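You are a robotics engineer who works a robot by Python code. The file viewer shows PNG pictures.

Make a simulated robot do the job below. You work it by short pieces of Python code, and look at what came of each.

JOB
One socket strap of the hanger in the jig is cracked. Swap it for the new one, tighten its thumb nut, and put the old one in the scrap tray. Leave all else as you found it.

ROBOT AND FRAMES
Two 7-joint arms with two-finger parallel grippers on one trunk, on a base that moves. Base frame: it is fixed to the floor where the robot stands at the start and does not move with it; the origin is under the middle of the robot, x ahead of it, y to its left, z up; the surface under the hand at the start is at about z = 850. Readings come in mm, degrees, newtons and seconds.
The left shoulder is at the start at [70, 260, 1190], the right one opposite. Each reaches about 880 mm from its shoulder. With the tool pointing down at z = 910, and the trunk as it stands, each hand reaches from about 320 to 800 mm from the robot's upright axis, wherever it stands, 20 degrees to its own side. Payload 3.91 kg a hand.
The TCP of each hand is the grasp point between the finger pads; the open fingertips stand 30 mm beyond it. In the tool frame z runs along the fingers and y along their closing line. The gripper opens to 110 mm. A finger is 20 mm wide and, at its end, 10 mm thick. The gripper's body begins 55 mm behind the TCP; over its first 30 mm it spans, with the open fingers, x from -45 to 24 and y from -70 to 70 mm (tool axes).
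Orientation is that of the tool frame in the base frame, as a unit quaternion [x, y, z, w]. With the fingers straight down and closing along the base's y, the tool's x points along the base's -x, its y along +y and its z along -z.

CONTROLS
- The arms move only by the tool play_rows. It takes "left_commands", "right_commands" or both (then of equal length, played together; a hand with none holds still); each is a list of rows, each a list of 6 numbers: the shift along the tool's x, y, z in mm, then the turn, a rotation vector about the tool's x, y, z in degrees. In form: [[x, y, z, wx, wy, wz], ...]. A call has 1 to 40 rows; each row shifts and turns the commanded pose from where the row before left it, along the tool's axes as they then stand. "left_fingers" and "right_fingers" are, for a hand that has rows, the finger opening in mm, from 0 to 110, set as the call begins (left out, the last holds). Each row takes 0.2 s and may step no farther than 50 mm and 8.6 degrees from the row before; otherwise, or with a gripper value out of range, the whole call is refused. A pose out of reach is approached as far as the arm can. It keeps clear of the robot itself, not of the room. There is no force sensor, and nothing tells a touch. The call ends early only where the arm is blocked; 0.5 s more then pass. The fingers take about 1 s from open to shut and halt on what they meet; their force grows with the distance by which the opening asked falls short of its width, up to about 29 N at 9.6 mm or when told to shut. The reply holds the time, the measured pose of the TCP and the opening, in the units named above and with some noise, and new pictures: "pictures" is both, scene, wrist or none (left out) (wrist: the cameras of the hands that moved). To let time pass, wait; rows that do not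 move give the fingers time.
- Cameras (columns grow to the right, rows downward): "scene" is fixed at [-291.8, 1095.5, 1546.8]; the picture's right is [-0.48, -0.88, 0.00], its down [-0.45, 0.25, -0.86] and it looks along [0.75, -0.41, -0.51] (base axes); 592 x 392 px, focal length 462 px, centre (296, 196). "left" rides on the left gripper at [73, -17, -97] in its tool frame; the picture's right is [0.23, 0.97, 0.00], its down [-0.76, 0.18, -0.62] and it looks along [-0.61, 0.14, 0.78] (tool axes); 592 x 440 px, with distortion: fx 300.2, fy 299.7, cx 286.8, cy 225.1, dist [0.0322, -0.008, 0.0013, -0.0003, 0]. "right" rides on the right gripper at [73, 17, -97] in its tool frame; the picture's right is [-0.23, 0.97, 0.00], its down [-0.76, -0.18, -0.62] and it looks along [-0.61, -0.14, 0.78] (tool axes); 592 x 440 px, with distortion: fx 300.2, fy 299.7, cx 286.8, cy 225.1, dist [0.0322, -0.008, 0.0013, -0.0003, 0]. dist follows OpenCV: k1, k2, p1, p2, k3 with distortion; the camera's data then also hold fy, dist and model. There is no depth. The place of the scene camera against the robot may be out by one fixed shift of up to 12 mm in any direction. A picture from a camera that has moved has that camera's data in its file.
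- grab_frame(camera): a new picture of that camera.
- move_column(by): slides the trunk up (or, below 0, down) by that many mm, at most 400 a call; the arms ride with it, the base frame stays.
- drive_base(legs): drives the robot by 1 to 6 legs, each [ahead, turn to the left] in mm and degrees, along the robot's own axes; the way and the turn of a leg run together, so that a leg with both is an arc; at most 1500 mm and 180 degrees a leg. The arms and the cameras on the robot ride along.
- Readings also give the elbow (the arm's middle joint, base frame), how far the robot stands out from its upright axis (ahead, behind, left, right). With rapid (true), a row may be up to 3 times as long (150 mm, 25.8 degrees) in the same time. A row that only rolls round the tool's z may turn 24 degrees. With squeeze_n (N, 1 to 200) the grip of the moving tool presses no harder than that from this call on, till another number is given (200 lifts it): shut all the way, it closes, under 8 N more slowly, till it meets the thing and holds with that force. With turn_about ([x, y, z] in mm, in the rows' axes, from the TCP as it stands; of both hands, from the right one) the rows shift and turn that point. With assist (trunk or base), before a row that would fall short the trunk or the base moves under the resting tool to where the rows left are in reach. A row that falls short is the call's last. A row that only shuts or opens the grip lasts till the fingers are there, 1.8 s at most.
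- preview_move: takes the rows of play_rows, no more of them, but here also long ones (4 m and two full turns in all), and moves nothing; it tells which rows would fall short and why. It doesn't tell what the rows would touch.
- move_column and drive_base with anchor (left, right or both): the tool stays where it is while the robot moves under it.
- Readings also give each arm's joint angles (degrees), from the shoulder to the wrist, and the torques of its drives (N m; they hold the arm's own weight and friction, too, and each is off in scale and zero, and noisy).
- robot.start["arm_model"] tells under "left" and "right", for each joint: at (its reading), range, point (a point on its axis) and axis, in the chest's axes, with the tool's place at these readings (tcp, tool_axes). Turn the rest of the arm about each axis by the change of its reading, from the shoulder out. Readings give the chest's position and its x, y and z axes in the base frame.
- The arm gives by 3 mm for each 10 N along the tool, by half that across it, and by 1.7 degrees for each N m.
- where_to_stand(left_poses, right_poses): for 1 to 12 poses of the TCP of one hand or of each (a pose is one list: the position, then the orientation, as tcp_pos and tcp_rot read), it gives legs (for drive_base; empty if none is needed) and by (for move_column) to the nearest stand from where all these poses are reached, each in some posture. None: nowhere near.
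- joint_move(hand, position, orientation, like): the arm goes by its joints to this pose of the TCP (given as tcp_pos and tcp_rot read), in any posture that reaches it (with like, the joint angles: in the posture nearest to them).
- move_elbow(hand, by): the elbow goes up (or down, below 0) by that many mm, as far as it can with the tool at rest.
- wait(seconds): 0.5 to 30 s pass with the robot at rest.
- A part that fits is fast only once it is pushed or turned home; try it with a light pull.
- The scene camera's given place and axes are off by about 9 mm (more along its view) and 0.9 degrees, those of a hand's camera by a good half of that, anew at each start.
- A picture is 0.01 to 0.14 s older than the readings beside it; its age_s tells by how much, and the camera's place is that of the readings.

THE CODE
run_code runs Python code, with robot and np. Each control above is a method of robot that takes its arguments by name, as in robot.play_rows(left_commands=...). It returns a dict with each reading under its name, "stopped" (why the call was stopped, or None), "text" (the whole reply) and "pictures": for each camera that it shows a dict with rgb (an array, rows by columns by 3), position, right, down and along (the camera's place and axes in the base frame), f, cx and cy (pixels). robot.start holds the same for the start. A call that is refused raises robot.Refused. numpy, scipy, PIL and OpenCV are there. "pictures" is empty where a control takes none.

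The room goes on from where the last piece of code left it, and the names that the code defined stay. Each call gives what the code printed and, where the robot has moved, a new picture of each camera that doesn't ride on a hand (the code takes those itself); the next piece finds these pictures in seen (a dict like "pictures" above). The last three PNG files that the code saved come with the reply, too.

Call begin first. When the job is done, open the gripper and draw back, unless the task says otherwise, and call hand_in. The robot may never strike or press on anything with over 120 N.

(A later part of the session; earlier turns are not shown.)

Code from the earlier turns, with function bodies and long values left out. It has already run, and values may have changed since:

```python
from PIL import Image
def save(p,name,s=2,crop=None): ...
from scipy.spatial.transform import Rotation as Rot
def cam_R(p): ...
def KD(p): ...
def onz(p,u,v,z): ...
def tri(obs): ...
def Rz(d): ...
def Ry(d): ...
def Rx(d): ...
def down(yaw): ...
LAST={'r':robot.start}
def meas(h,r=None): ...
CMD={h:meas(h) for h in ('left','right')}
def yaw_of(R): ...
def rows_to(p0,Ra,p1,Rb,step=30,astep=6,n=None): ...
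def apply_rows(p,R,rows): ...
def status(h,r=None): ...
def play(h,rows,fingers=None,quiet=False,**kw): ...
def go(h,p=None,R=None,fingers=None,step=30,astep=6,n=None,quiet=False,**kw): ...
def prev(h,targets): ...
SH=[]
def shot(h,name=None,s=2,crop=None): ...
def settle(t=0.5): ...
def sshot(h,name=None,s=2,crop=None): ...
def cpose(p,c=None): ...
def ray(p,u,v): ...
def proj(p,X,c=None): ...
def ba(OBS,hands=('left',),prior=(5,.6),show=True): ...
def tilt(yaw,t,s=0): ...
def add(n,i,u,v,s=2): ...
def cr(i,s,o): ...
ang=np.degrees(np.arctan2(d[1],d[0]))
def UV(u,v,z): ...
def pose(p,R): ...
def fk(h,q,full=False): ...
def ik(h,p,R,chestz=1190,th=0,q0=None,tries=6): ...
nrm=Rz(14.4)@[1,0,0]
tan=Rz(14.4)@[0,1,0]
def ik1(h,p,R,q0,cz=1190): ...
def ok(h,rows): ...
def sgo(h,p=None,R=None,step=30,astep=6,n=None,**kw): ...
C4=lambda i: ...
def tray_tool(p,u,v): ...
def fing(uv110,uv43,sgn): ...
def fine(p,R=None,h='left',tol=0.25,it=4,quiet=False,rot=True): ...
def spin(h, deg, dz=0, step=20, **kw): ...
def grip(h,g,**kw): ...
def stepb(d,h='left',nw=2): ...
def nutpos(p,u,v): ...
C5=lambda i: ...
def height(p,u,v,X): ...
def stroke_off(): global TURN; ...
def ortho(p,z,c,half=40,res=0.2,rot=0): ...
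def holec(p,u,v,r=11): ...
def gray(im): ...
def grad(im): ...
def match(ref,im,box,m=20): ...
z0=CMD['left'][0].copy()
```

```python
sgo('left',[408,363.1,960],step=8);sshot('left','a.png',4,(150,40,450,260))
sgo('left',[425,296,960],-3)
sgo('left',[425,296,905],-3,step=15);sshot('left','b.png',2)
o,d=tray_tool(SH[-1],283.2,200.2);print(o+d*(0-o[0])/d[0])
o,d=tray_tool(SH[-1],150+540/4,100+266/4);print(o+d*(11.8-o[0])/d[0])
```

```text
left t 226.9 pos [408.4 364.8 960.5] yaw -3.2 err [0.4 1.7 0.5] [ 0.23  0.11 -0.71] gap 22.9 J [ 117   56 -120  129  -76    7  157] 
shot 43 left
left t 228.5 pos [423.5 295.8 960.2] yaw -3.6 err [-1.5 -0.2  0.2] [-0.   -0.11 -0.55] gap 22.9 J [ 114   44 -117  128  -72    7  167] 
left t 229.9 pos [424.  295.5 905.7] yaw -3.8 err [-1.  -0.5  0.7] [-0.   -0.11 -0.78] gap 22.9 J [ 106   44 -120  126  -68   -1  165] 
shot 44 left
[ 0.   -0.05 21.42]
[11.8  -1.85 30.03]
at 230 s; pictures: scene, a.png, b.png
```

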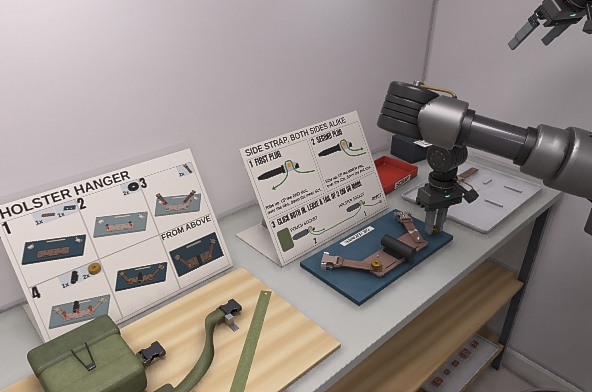

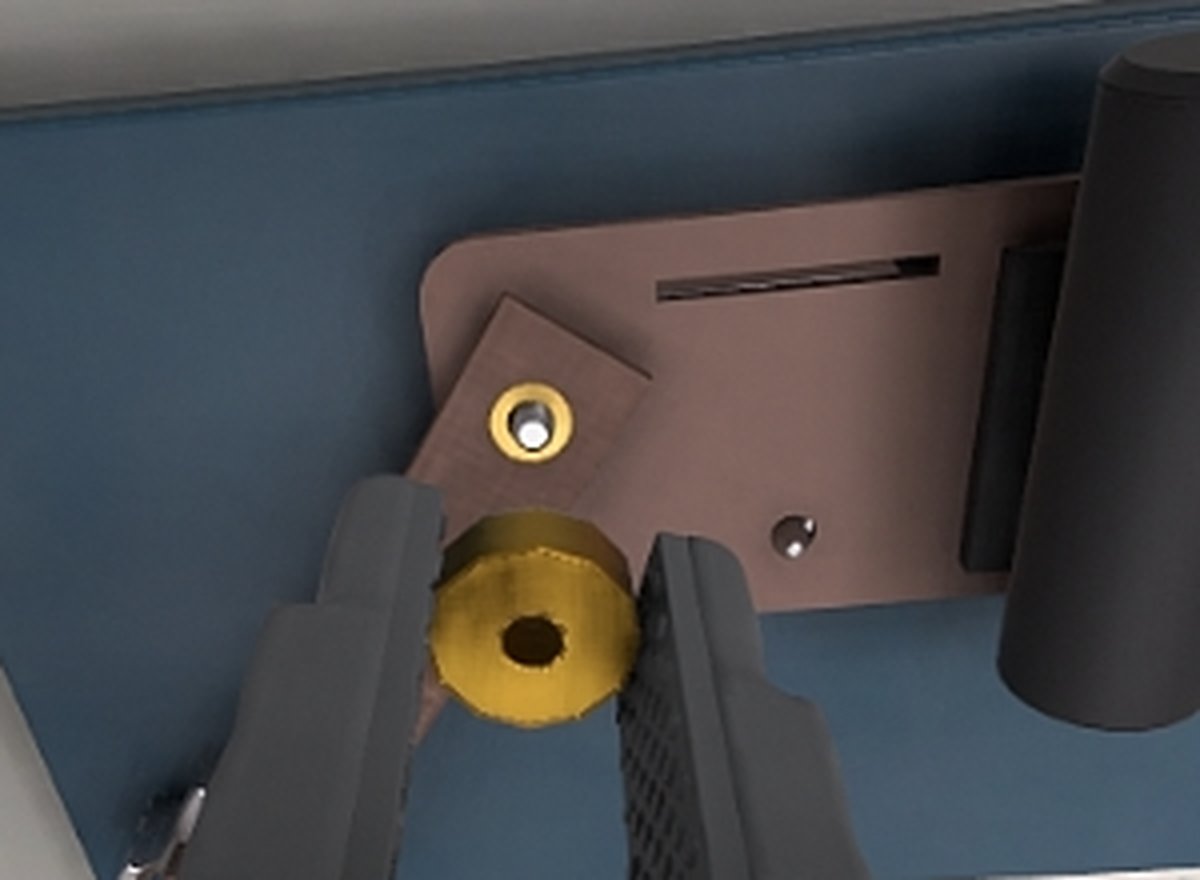

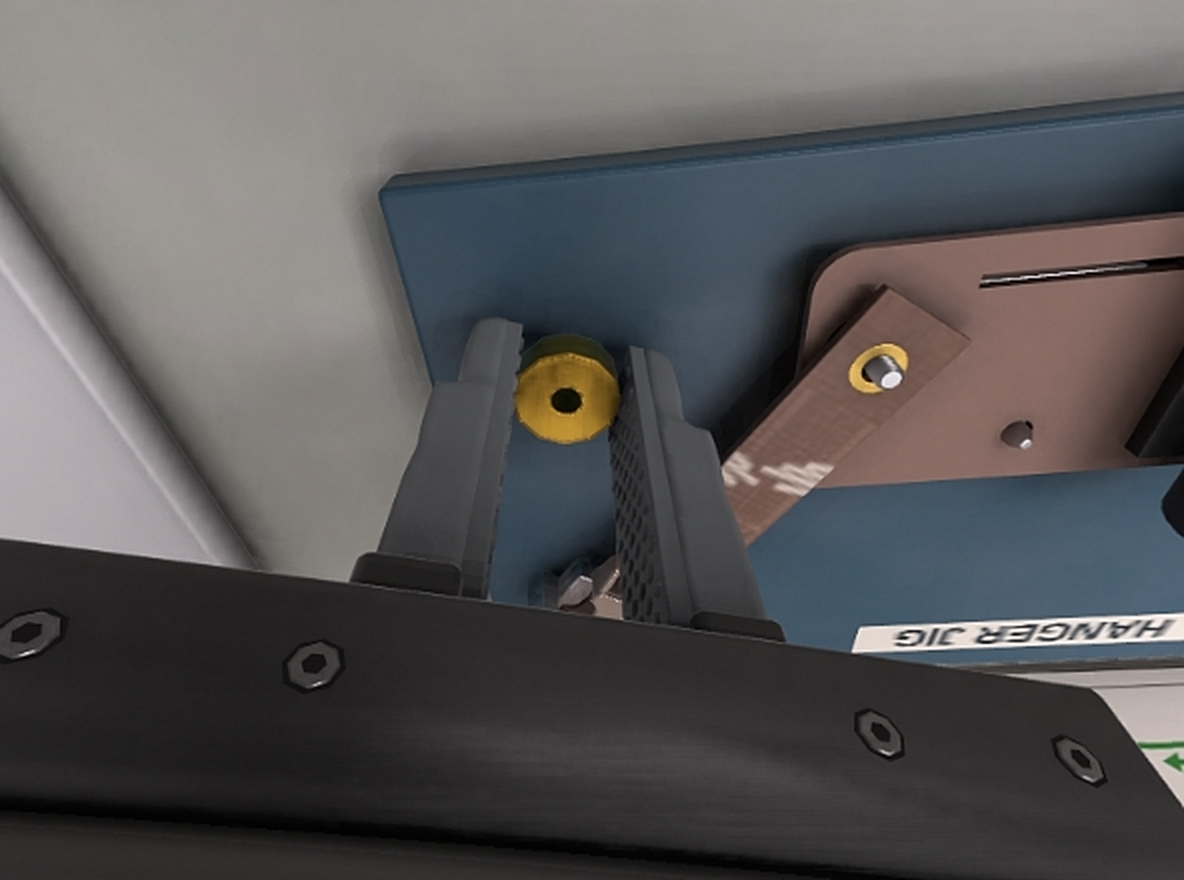

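```python
def resync(h='left',pos=True):
    settle();m,R=meas(h);CMD[h]=(m if pos else CMD[h][0],R)
resync(pos=False)
sgo('left',[425,296,903],-30)
sgo('left',[425,296,895.5],-30,step=2.5);settle();status('left')
grip('left',44);sshot('left','a.png',4,(150,100,450,320))
sgo('left',[425,296,950],-30,step=15);sshot('left','b.png',2)
```

```text
left t 232.3 pos [422.6 298.  903.7] yaw -29.8 err [-2.4  2.   0.7] [-0.22  0.06  0.2 ] gap 22.9 J [ 107   44 -121  126  -67    0  139] 
left t 233.2 pos [424.8 296.5 895.6] yaw -29.7 err [-0.2  0.5  0.1] [0.   0.   0.34] gap 22.9 J [ 106   43 -121  126  -67   -2  139] 
left t 233.7 pos [424.7 296.4 895.6] yaw -29.7 err [-0.3  0.4  0.1] [-0.11  0.03  0.34] gap 22.9 J [ 106   43 -121  126  -67   -2  139] 
left t 234.3 pos [424.7 296.4 895.6] yaw -29.8 err [-0.3  0.4  0.1] [-0.11  0.03  0.2 ] gap 43.6 J [ 106   43 -121  126  -67   -2  139] 
shot 45 left
left t 236.1 pos [424.5 295.9 949.2] yaw -29.7 err [-0.5 -0.1 -0.8] [-0.11  0.03  0.34] gap 43.7 J [ 113   44 -118  128  -71    6  141] 
shot 46 left
at 237 s; pictures: scene, a.png, b.png
```

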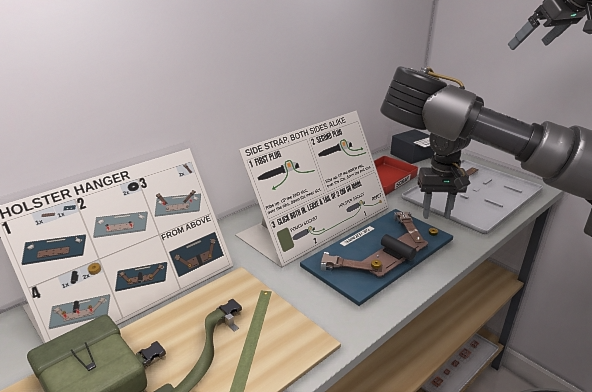

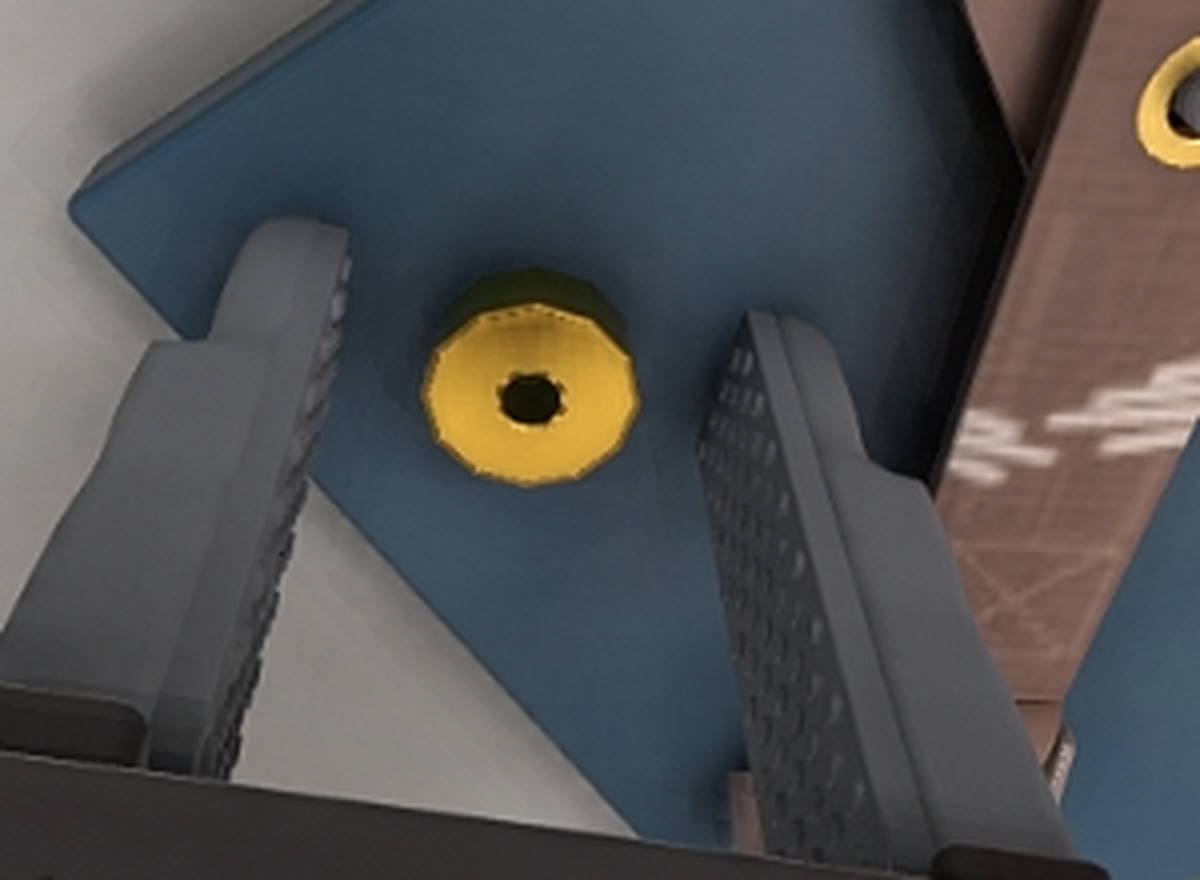

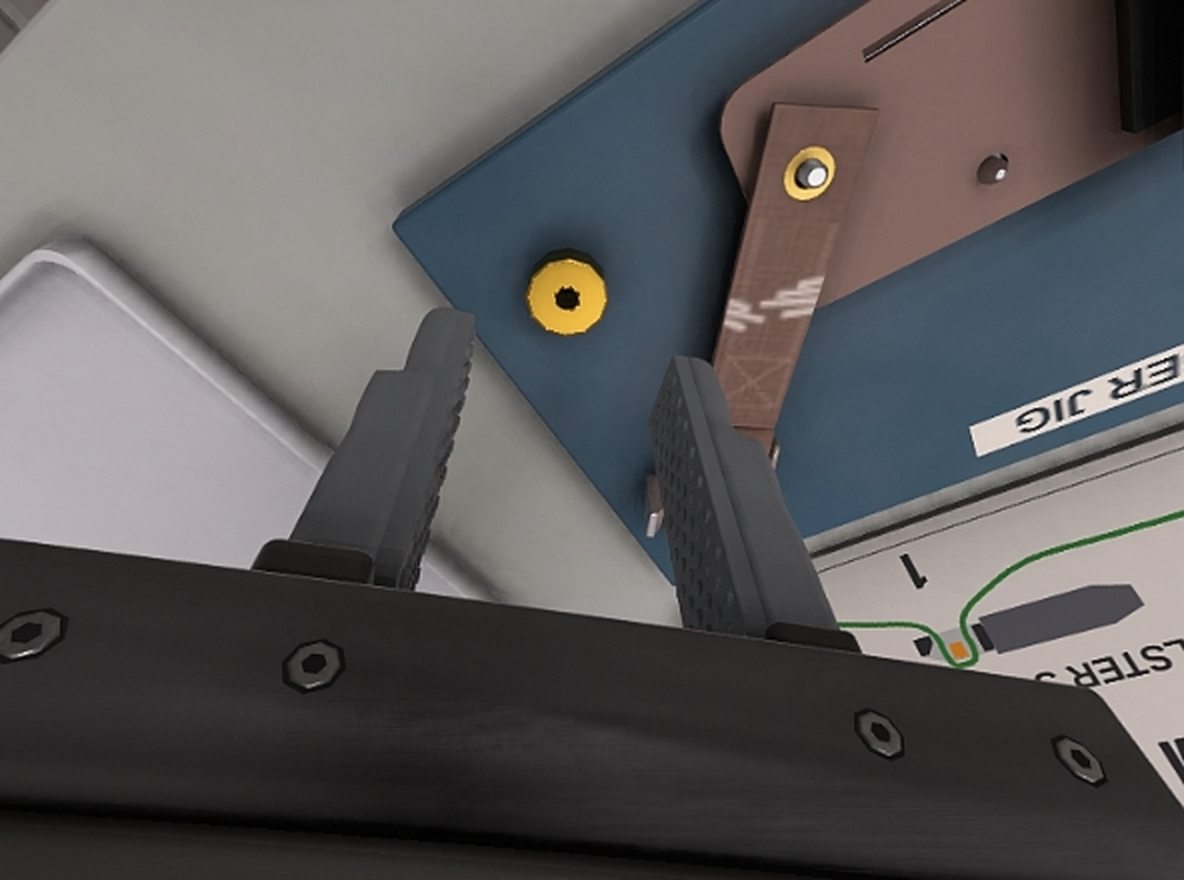

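```python
def gpose(eye,az,u=58,tl=20,depth=4.7):
    R=tilt(az,tl);T=np.array(eye,float)+Rz(az)@[u,0,-depth]
    return T-30.5*R[:,2],R
E0=np.array([408.3,363.1,882.])
pg,Rg=gpose(E0,-20.9);print(pg)
sgo('left',pg+[0,0,45],Rg);sshot('left','a.png',2)
sgo('left',pg+[0,0,18],Rg,step=10);sshot('left','b.png',2)
Image.fromarray(ortho(SH[-1],882,UV(55,0,0),85,0.17,ang)).save('c.png')
```

```text
[472.23 338.69 905.96]
left t 238.6 pos [471.4 337.8 951.9] yaw -21.1 err [-0.83 -0.89  0.94] [ 0.04  0.03 -0.17] gap 43.7 J [ 113   33 -129  100  -78   28  127] 
shot 47 left
left t 240.6 pos [471.2 338.4 924.2] yaw -21.1 err [-1.03 -0.29  0.24] [ 0.04  0.03 -0.17] gap 43.7 J [ 110   32 -129   98  -76   25  127] 
shot 48 left
at 241 s; pictures: scene, a.png, b.png, c.png
```

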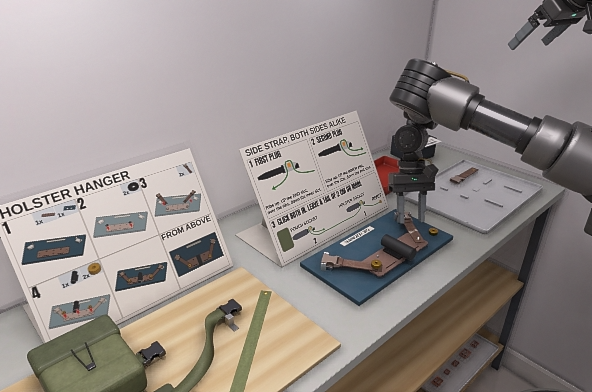

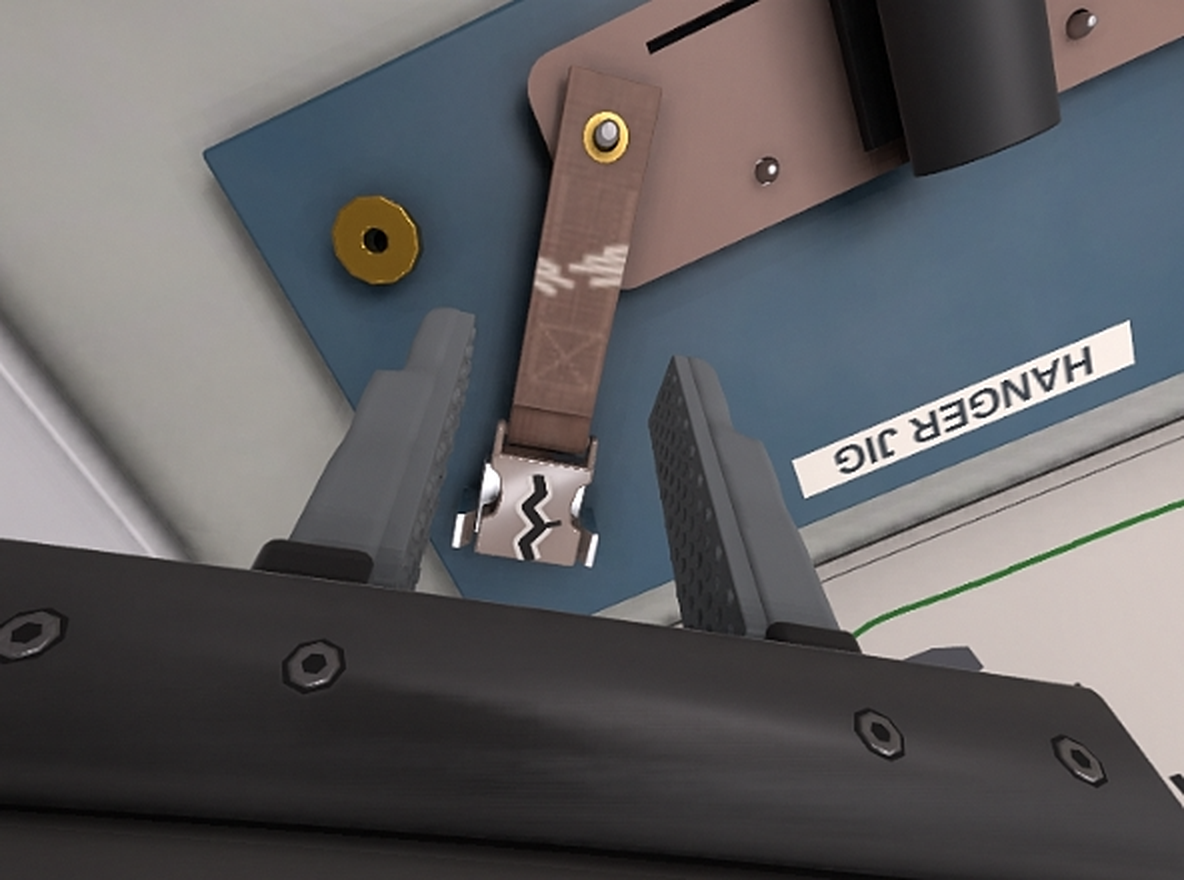

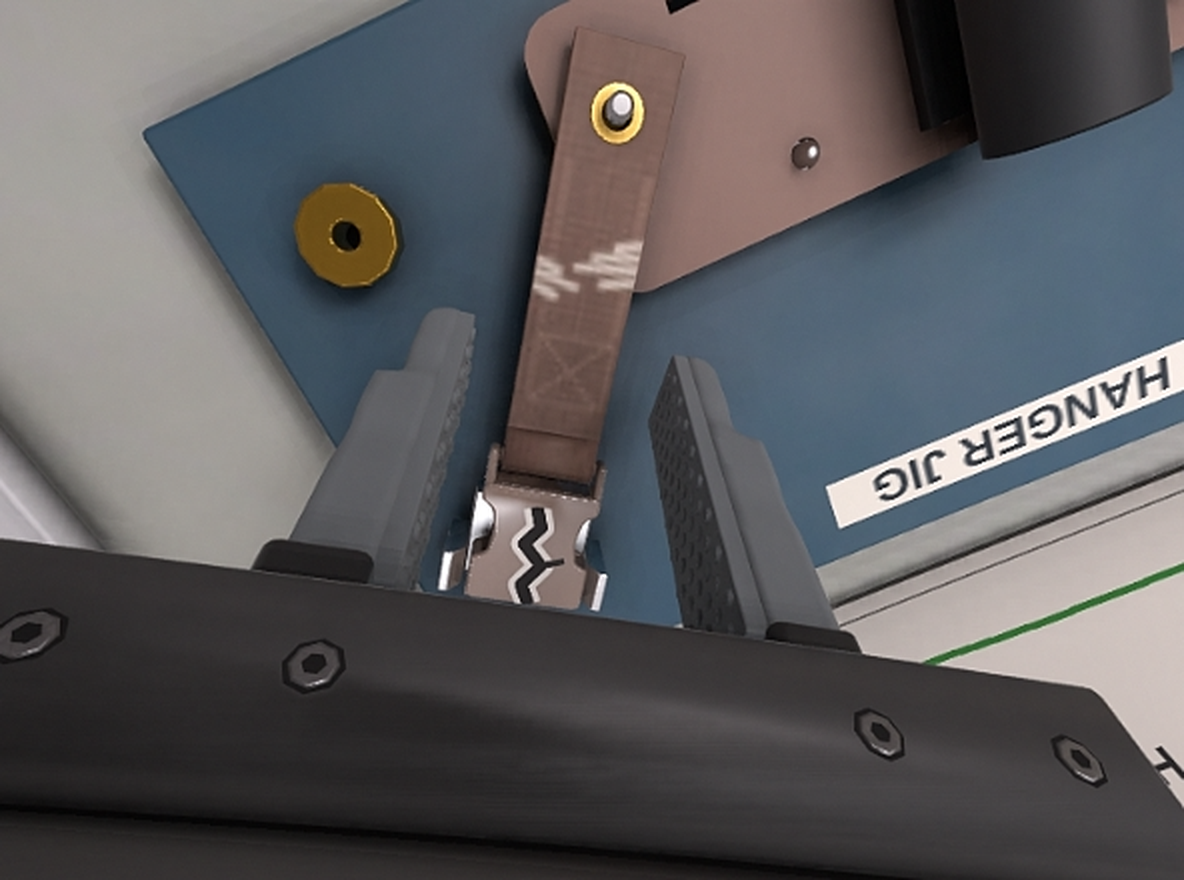

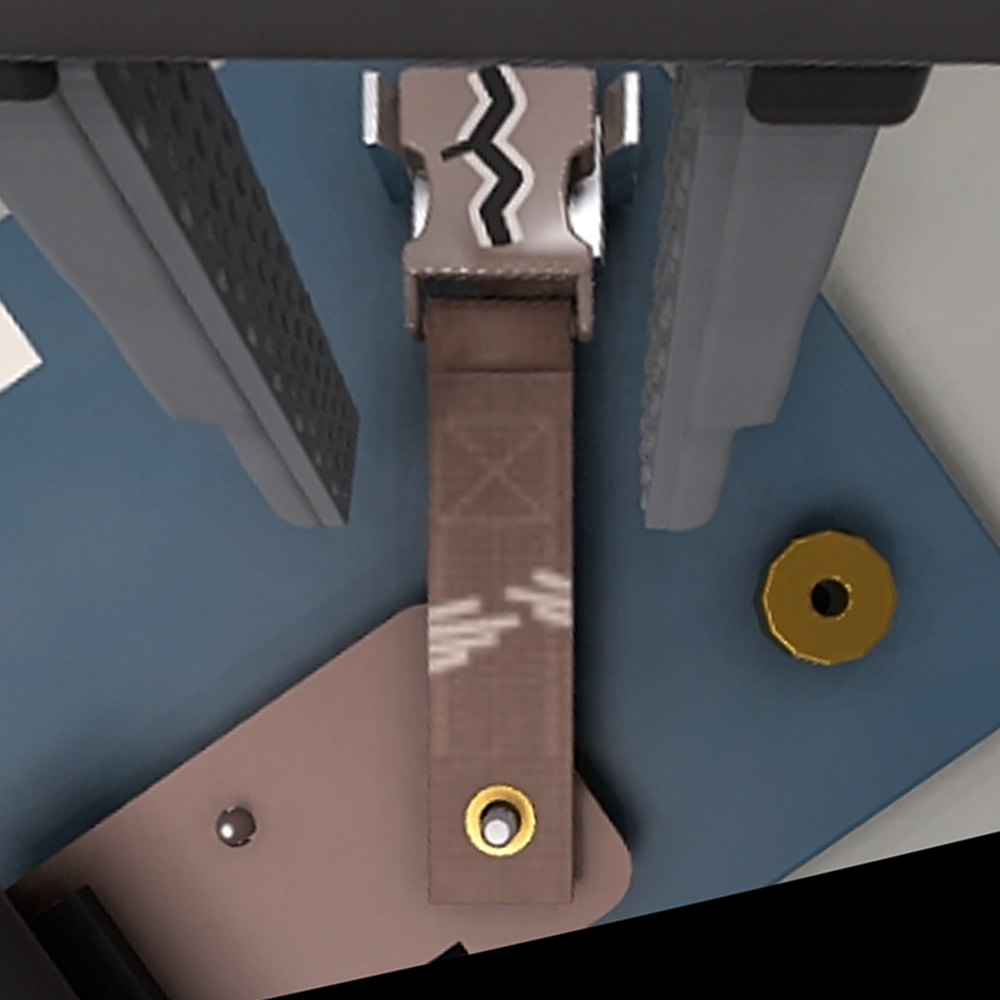

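```python
sgo('left',pg,Rg,step=4);settle();status('left')
grip('left',0,squeeze_n=20);settle();status('left')
REF=shot('left','a.png',2)
sgo('left',pg+[0,0,4],Rg,step=1.5);sshot('left','b.png',2)
```

```text
left t 242.5 pos [471.9 339.2 907.8] yaw -21.1 err [-0.33  0.51  1.84] [ 0.04  0.03 -0.17] gap 43.7 J [ 108   32 -129   98  -75   24  127] 
left t 243.0 pos [471.8 339.2 907.9] yaw -21.1 err [-0.43  0.51  1.94] [ 0.04  0.03 -0.17] gap 43.7 J [ 108   32 -129   98  -75   24  127] 
left t 244.2 pos [471.9 339.  907.6] yaw -21.1 err [-0.33  0.31  1.64] [-0.08  0.05 -0.15] gap 23.9 J [ 107   32 -129   98  -75   24  127] 
left t 244.7 pos [471.9 339.  907.6] yaw -21.1 err [-0.33  0.31  1.64] [-0.08  0.05 -0.15] gap 23.9 J [ 107   32 -129   98  -75   24  127] 
shot 49 left
left t 245.7 pos [470.7 339.  910.5] yaw -21.1 err [-1.53  0.31  0.54] [-0.08  0.05 -0.15] gap 23.9 J [ 108   32 -130   98  -74   24  128] 
shot 50 left
at 246 s; pictures: scene, a.png, b.png
```

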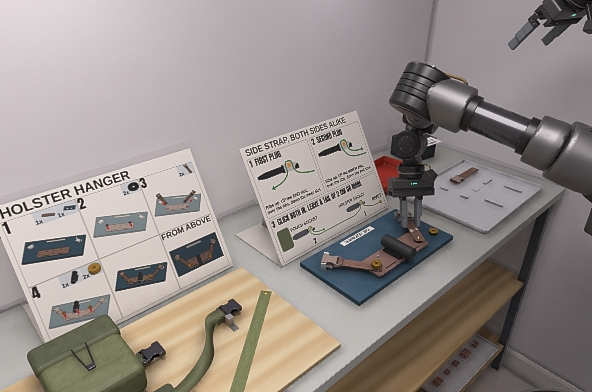

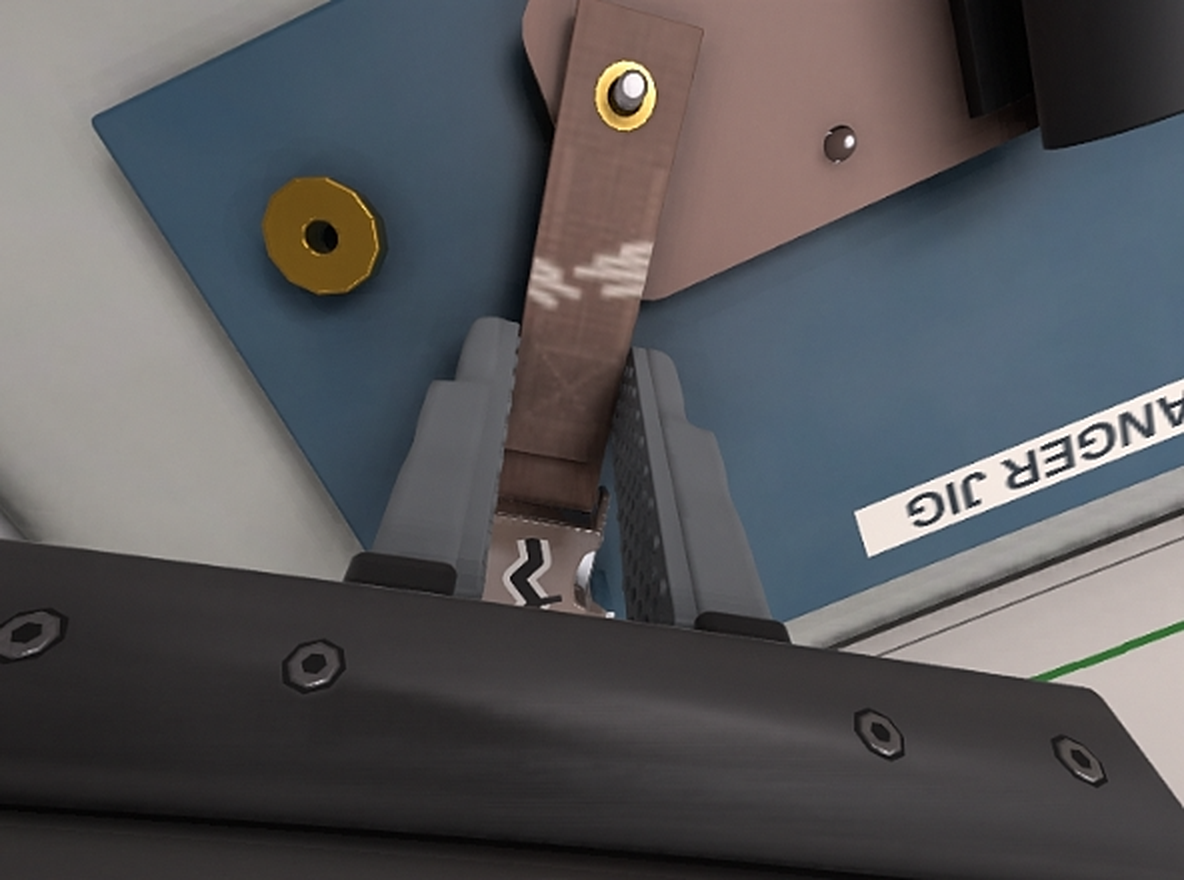

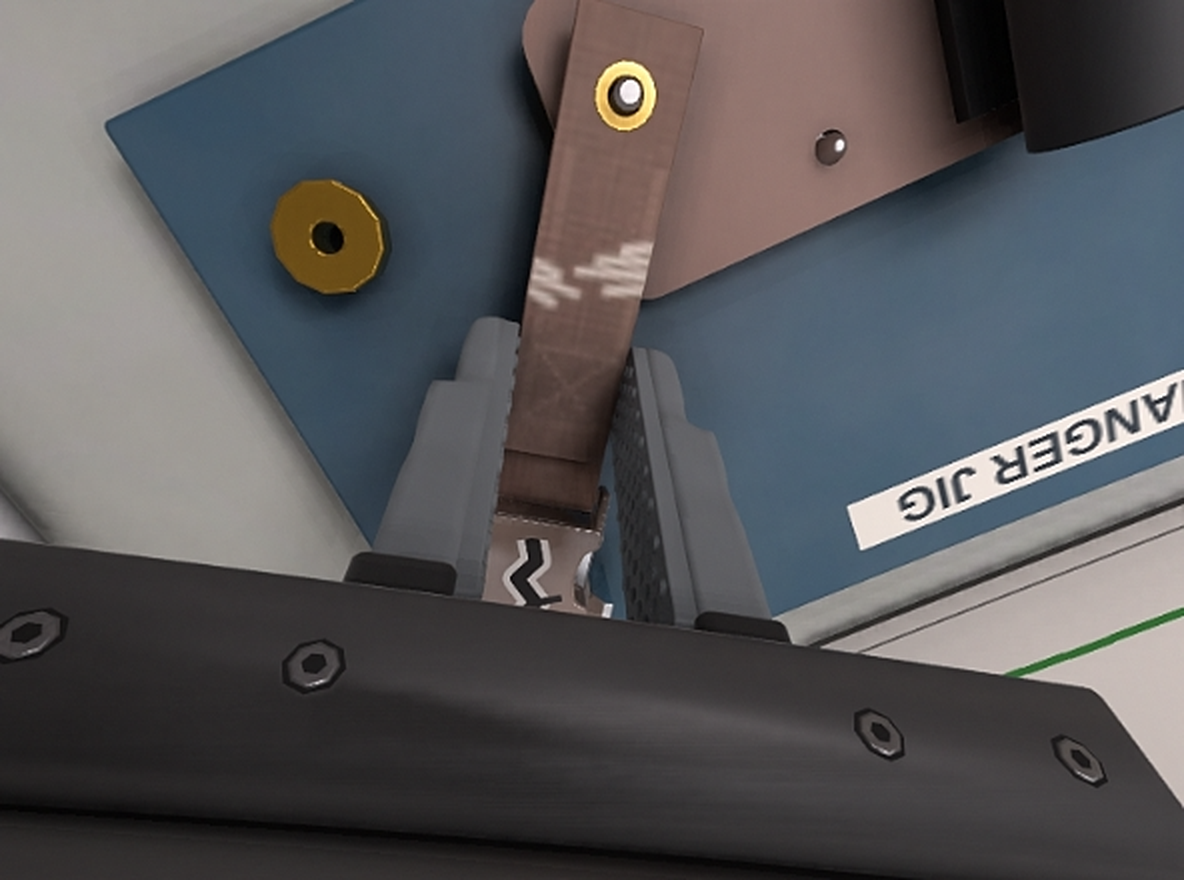

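```python
sgo('left',pg+[0,0,8],Rg,step=2);sshot('left','a.png',5,(220,0,460,160))
sgo('left',pg+[0,0,13],Rg,step=2.5);sshot('left','b.png',5,(220,0,460,160))
sgo('left',pg+[0,0,60],Rg,step=10);sgo('left',UV(90,-35,975),Rg);sshot('left','c.png',2)
```

```text
left t 246.9 pos [469.2 339.8 915.4] yaw -21.1 err [-3.03  1.11  1.44] [-0.08  0.05 -0.15] gap 23.9 J [ 109   32 -130   98  -74   24  128] 
shot 51 left
left t 248.1 pos [469.5 338.4 919.3] yaw -21.1 err [-2.73 -0.29  0.34] [ 0.04  0.03 -0.17] gap 23.9 J [ 109   32 -130   99  -75   25  128] 
shot 52 left
left t 250.1 pos [470.5 338.4 965.3] yaw -21.1 err [-1.73 -0.29 -0.66] [-0.08  0.05 -0.15] gap 23.9 J [ 117   32 -132  100  -76   31  127] 
left t 251.0 pos [477.8 298.9 975.3] yaw -21.1 err [-2.09  0.6   0.3 ] [-0.08  0.05 -0.15] gap 23.9 J [ 116   27 -130   99  -75   33  131] 
shot 53 left
at 252 s; pictures: scene, a.png, b.png, c.png
```

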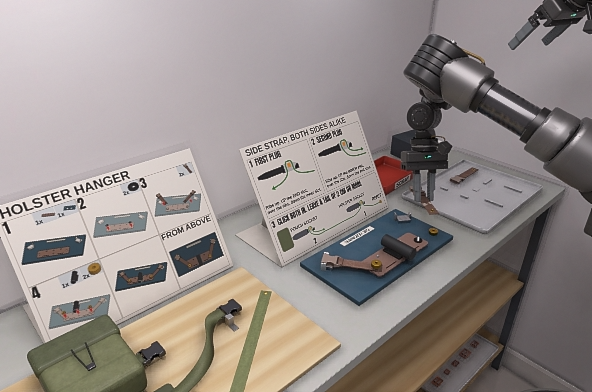

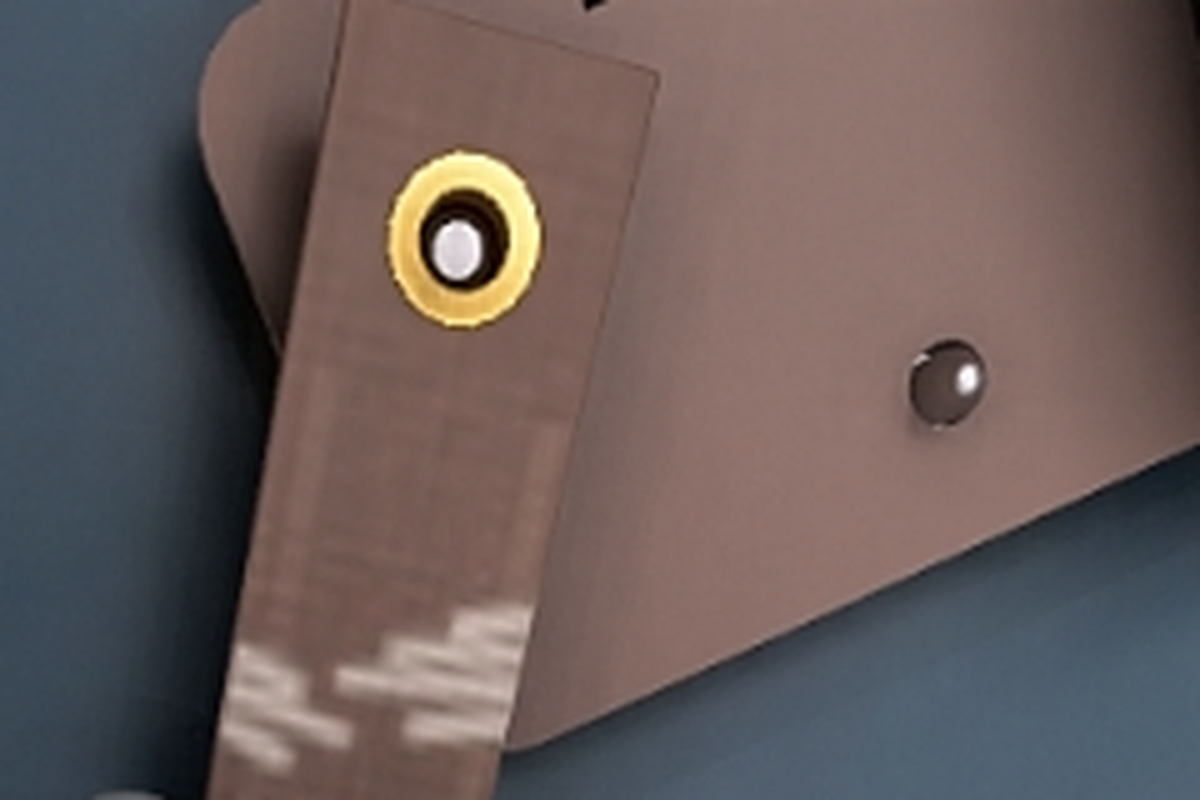

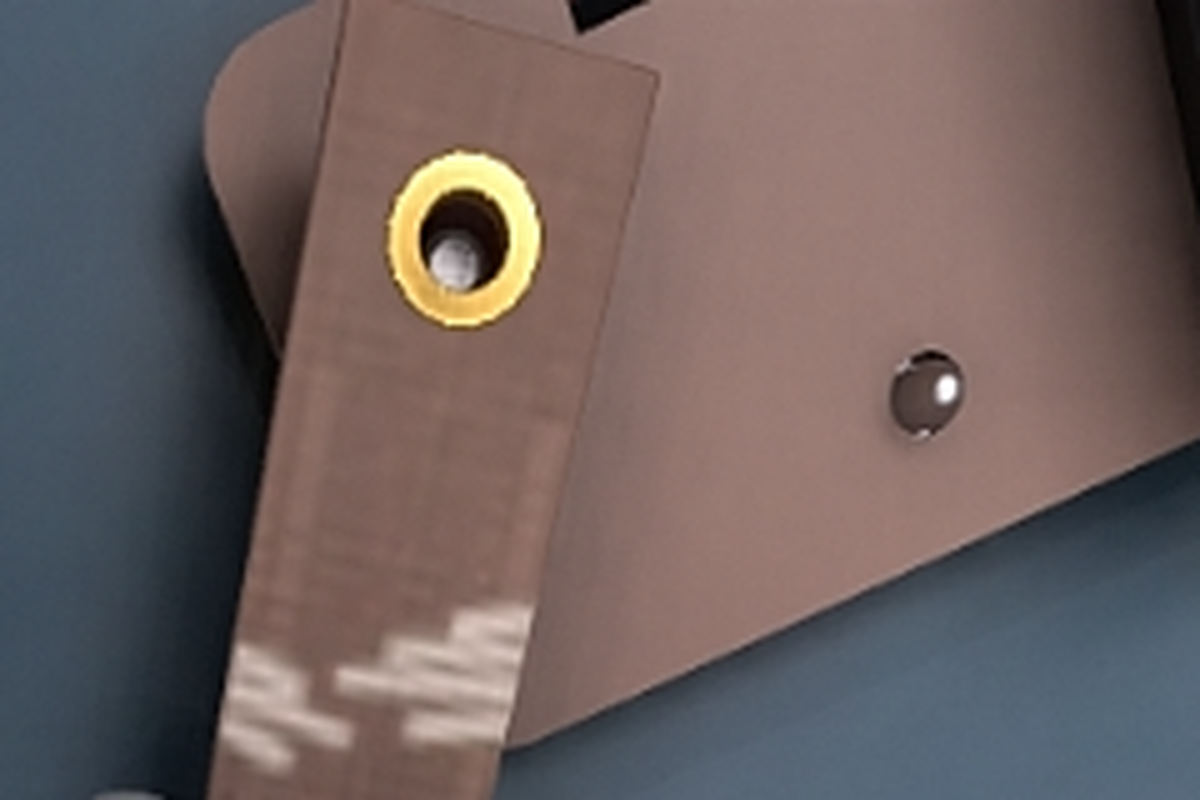

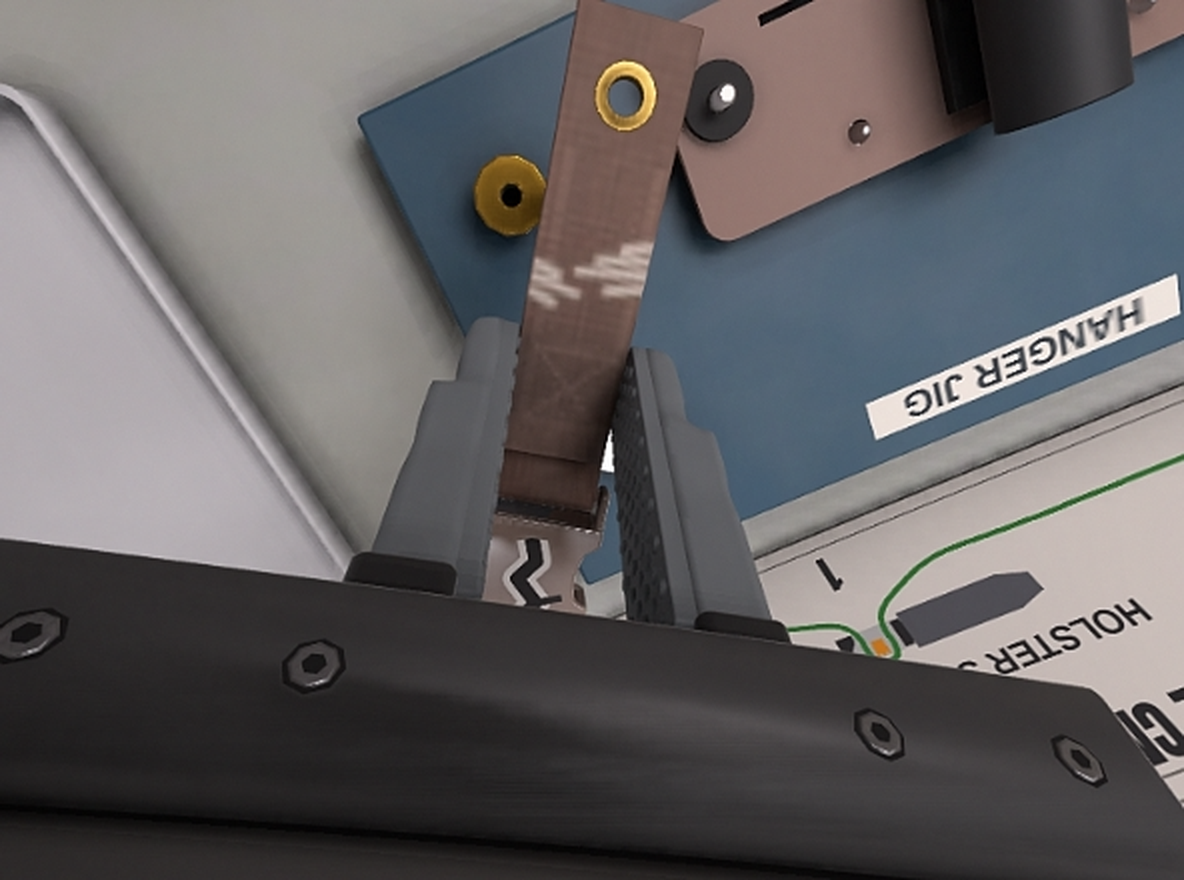

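```python
def rows_to(p0,Ra,p1,Rb,step=30,astep=6,n=None):
    rv=Rot.from_matrix(Ra.T@Rb).as_rotvec()
    ang=np.degrees(np.linalg.norm(rv)); d=np.linalg.norm(p1-p0)
    if n is None: n=max(1,int(np.ceil(max(d/step,ang/astep)-1e-6)))
    rows=[];R=Ra.copy();p=p0.copy()
    for i in range(1,n+1):
        pt=p0+(p1-p0)*i/n;Rt=Ra@Rot.from_rotvec(rv*i/n).as_matrix()
        s=np.round(R.T@(pt-p),1);w=np.round(np.degrees(Rot.from_matrix(R.T@Rt).as_rotvec()),2)
        rows.append([float(x) for x in s]+[float(x) for x in w])
        p=p+R@s;R=R@Rot.from_rotvec(np.radians(w)).as_matrix()
    return rows
cs=[onz(SH[15],u/2,v/2,887) for u,v in ((437,245),(998,112),(932,395),(541,446))]
print([(round(X@nrm),round(X@tan)) for X in cs]);SC=np.mean(cs,0);print(SC)
for az in (140,150):
    R=tilt(az,20);p=np.array([SC[0],SC[1],857])-30.5*R[:,2]
    print(p,ik1('left',p,R,[100,10,-130,50,-60,30,-60]),ik1('left',p+[0,0,80],R,[100,10,-130,50,-60,30,-60]))
sgo('left',[510,250,1000],tilt(-60,5))
sgo('left',[530,230,1000],tilt(-140,0),astep=7)
sgo('left',[620,190,1000],tilt(140,20),astep=7)
sgo('left',[735,190,970],tilt(140,20));sshot('left','a.png',2);print(LAST['r']['left_elbow'])
```

```text
[(726, -102), (715, 89), (847, 100), (858, -95)]
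[762.29 193.53 887.  ]
[754.3  200.24 885.66] (0.0, 30, [91, 10, -117, 37, -52, 24, -92], [447.0, 299.0, 1181.0], 178) (0.0, 28, [99, 11, -119, 42, -56, 27, -89], [443.0, 307.0, 1237.0], 187)
[753.25 198.75 885.66] (0.0, 30, [92, 11, -117, 42, -51, 18, -79], [447.0, 306.0, 1187.0], 185) (0.0, 28, [100, 12, -118, 47, -56, 22, -76], [442.0, 312.0, 1242.0], 192)
left t 253.3 pos [ 509.8  250.8 1000.4] yaw -59.7 err [-0.23  0.77  0.35] [0.04 0.   0.3 ] gap 23.9 J [ 121   26 -127  107  -66   22  105] 
left t 256.1 pos [ 528.6  231.6 1001.3] yaw -140.1 err [-1.37  1.62  1.27] [-0.22 -0.08 -0.13] gap 23.9 J [ 120   26 -125  104  -63   21   24] 
left t 259.1 pos [619.3 190.6 999.7] yaw 139.9 err [-0.71  0.57 -0.25] [-0.14  0.06 -0.17] gap 23.9 J [ 116   27 -126   96  -46   12  -59] 
left t 260.4 pos [734.7 189.7 970.3] yaw 139.9 err [-0.35 -0.27  0.32] [ 0.04  0.23 -0.17] gap 23.9 J [ 106   14 -129   58  -45   27  -74] 
shot 54 left
[436.9, 324.1, 1269.8]
at 261 s; pictures: scene, a.png
```

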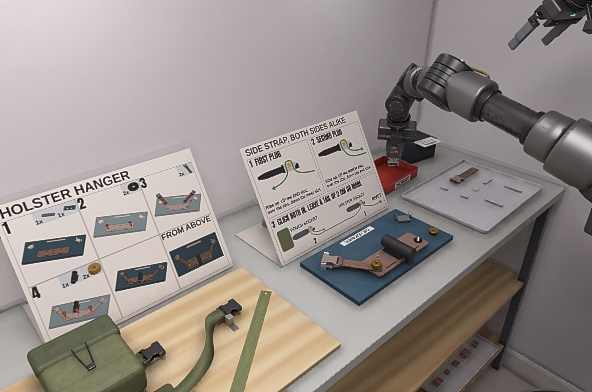

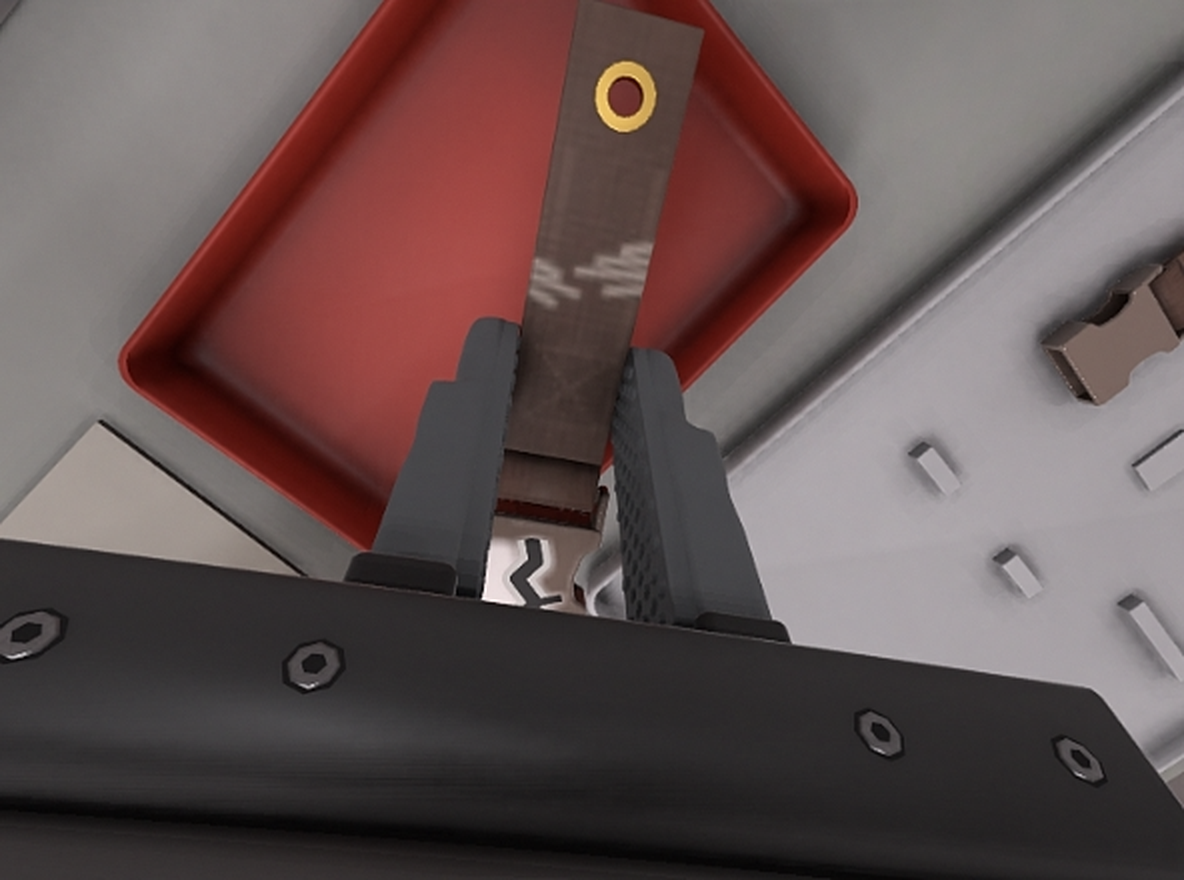

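```python
def nt(X): return np.array([X@nrm,X@tan,X[2]])
for n,o in {'s1':[(SH[15],439/2,245/2),(SH[54],853/2,203/2)],'s3':[(SH[15],930/2,393/2),(SH[54],124/2,362/2)],'f3':[(SH[15],905/2,350/2),(SH[54],185/2,358/2)],'signfoot':[(SH[15],993/2,342/2),(SH[54],99/2,422/2)]}.items():
    X,e=tri(o);print(n,nt(X),e)
X,e=tri([(SH[13],912/2,349/2),(SH[10],88/2,245/2),(SH[11],997/2,294/2)]);print('sign front corner',nt(X),e)
print('top',nt(np.array([759.68,330.55,1110.05])))
p,R,pts=fk('left',[91,10,-117,37,-52,24,-92],True)
for x in pts[3:]: print(nt(x+[0,0,1190]))
```

```text
s1 [ 729.42 -103.47  882.41] [0.51, 0.51]
s3 [849.47  97.84 881.64] [2.97, 2.97]
f3 [843.23  93.49 858.55] [1.04, 1.04]
signfoot [850.57 136.21 853.15] [0.52, 0.52]
sign front corner [657.98 139.38 854.56] [0.38, 1.01, 0.66]
top [ 818.02  131.24 1110.05]
[ 507.44  177.56 1182.81]
[ 703.86   59.69 1134.61]
[ 743.13   58.63 1067.78]
[ 754.2    43.04 1016.21]
at 261 s; pictures: none, as the robot has not moved
```

```python
R=tilt(130,20);T=789*nrm-12*tan+[0,0,858];p=T-30.5*R[:,2]
sgo('left',p+[0,0,70],R)
sgo('left',p+[0,0,12],R,step=10);sshot('left','a.png',2)
sgo('left',p,R,step=3);settle();status('left')
grip('left',40);settle()
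sgo('left',p+[0,0,20],R,step=5)
sgo('left',p+[-15,-5,85],R,step=20);sshot('left','b.png',2)
```

```text
left t 261.8 pos [757.1 191.6 957. ] yaw 129.9 err [-3.39 -0.99  0.32] [ 0.23  0.07 -0.05] gap 23.9 J [ 101    8 -133   41  -43   40  -88] 
left t 263.5 pos [759.1 193.  898.1] yaw 130.0 err [-1.4   0.44 -0.6 ] [0.21 0.08 0.06] gap 23.9 J [  94    7 -134   37  -39   38  -88] 
shot 55 left
left t 265.3 pos [758.9 192.  885.3] yaw 130.1 err [-1.61 -0.55 -1.38] [0.15 0.23 0.03] gap 23.9 J [  93    7 -134   36  -38   38  -88] 
left t 265.8 pos [758.9 192.  885.5] yaw 130.1 err [-1.61 -0.55 -1.18] [0.15 0.23 0.03] gap 23.9 J [  93    7 -134   36  -38   38  -88] 
left t 266.5 pos [759.7 192.2 886.6] yaw 130.1 err [-0.81 -0.35 -0.08] [0.15 0.23 0.03] gap 39.9 J [  93    7 -134   36  -38   38  -88] 
left t 268.2 pos [758.8 191.5 906. ] yaw 130.1 err [-1.69 -1.09 -0.67] [0.15 0.23 0.03] gap 39.9 J [  95    7 -132   37  -42   38  -90] 
left t 269.6 pos [744.5 186.7 972.5] yaw 130.1 err [-1.01 -0.88  0.79] [0.15 0.23 0.03] gap 39.9 J [ 103   11 -128   48  -48   35  -89] 
shot 56 left
at 270 s; pictures: scene, a.png, b.png
```

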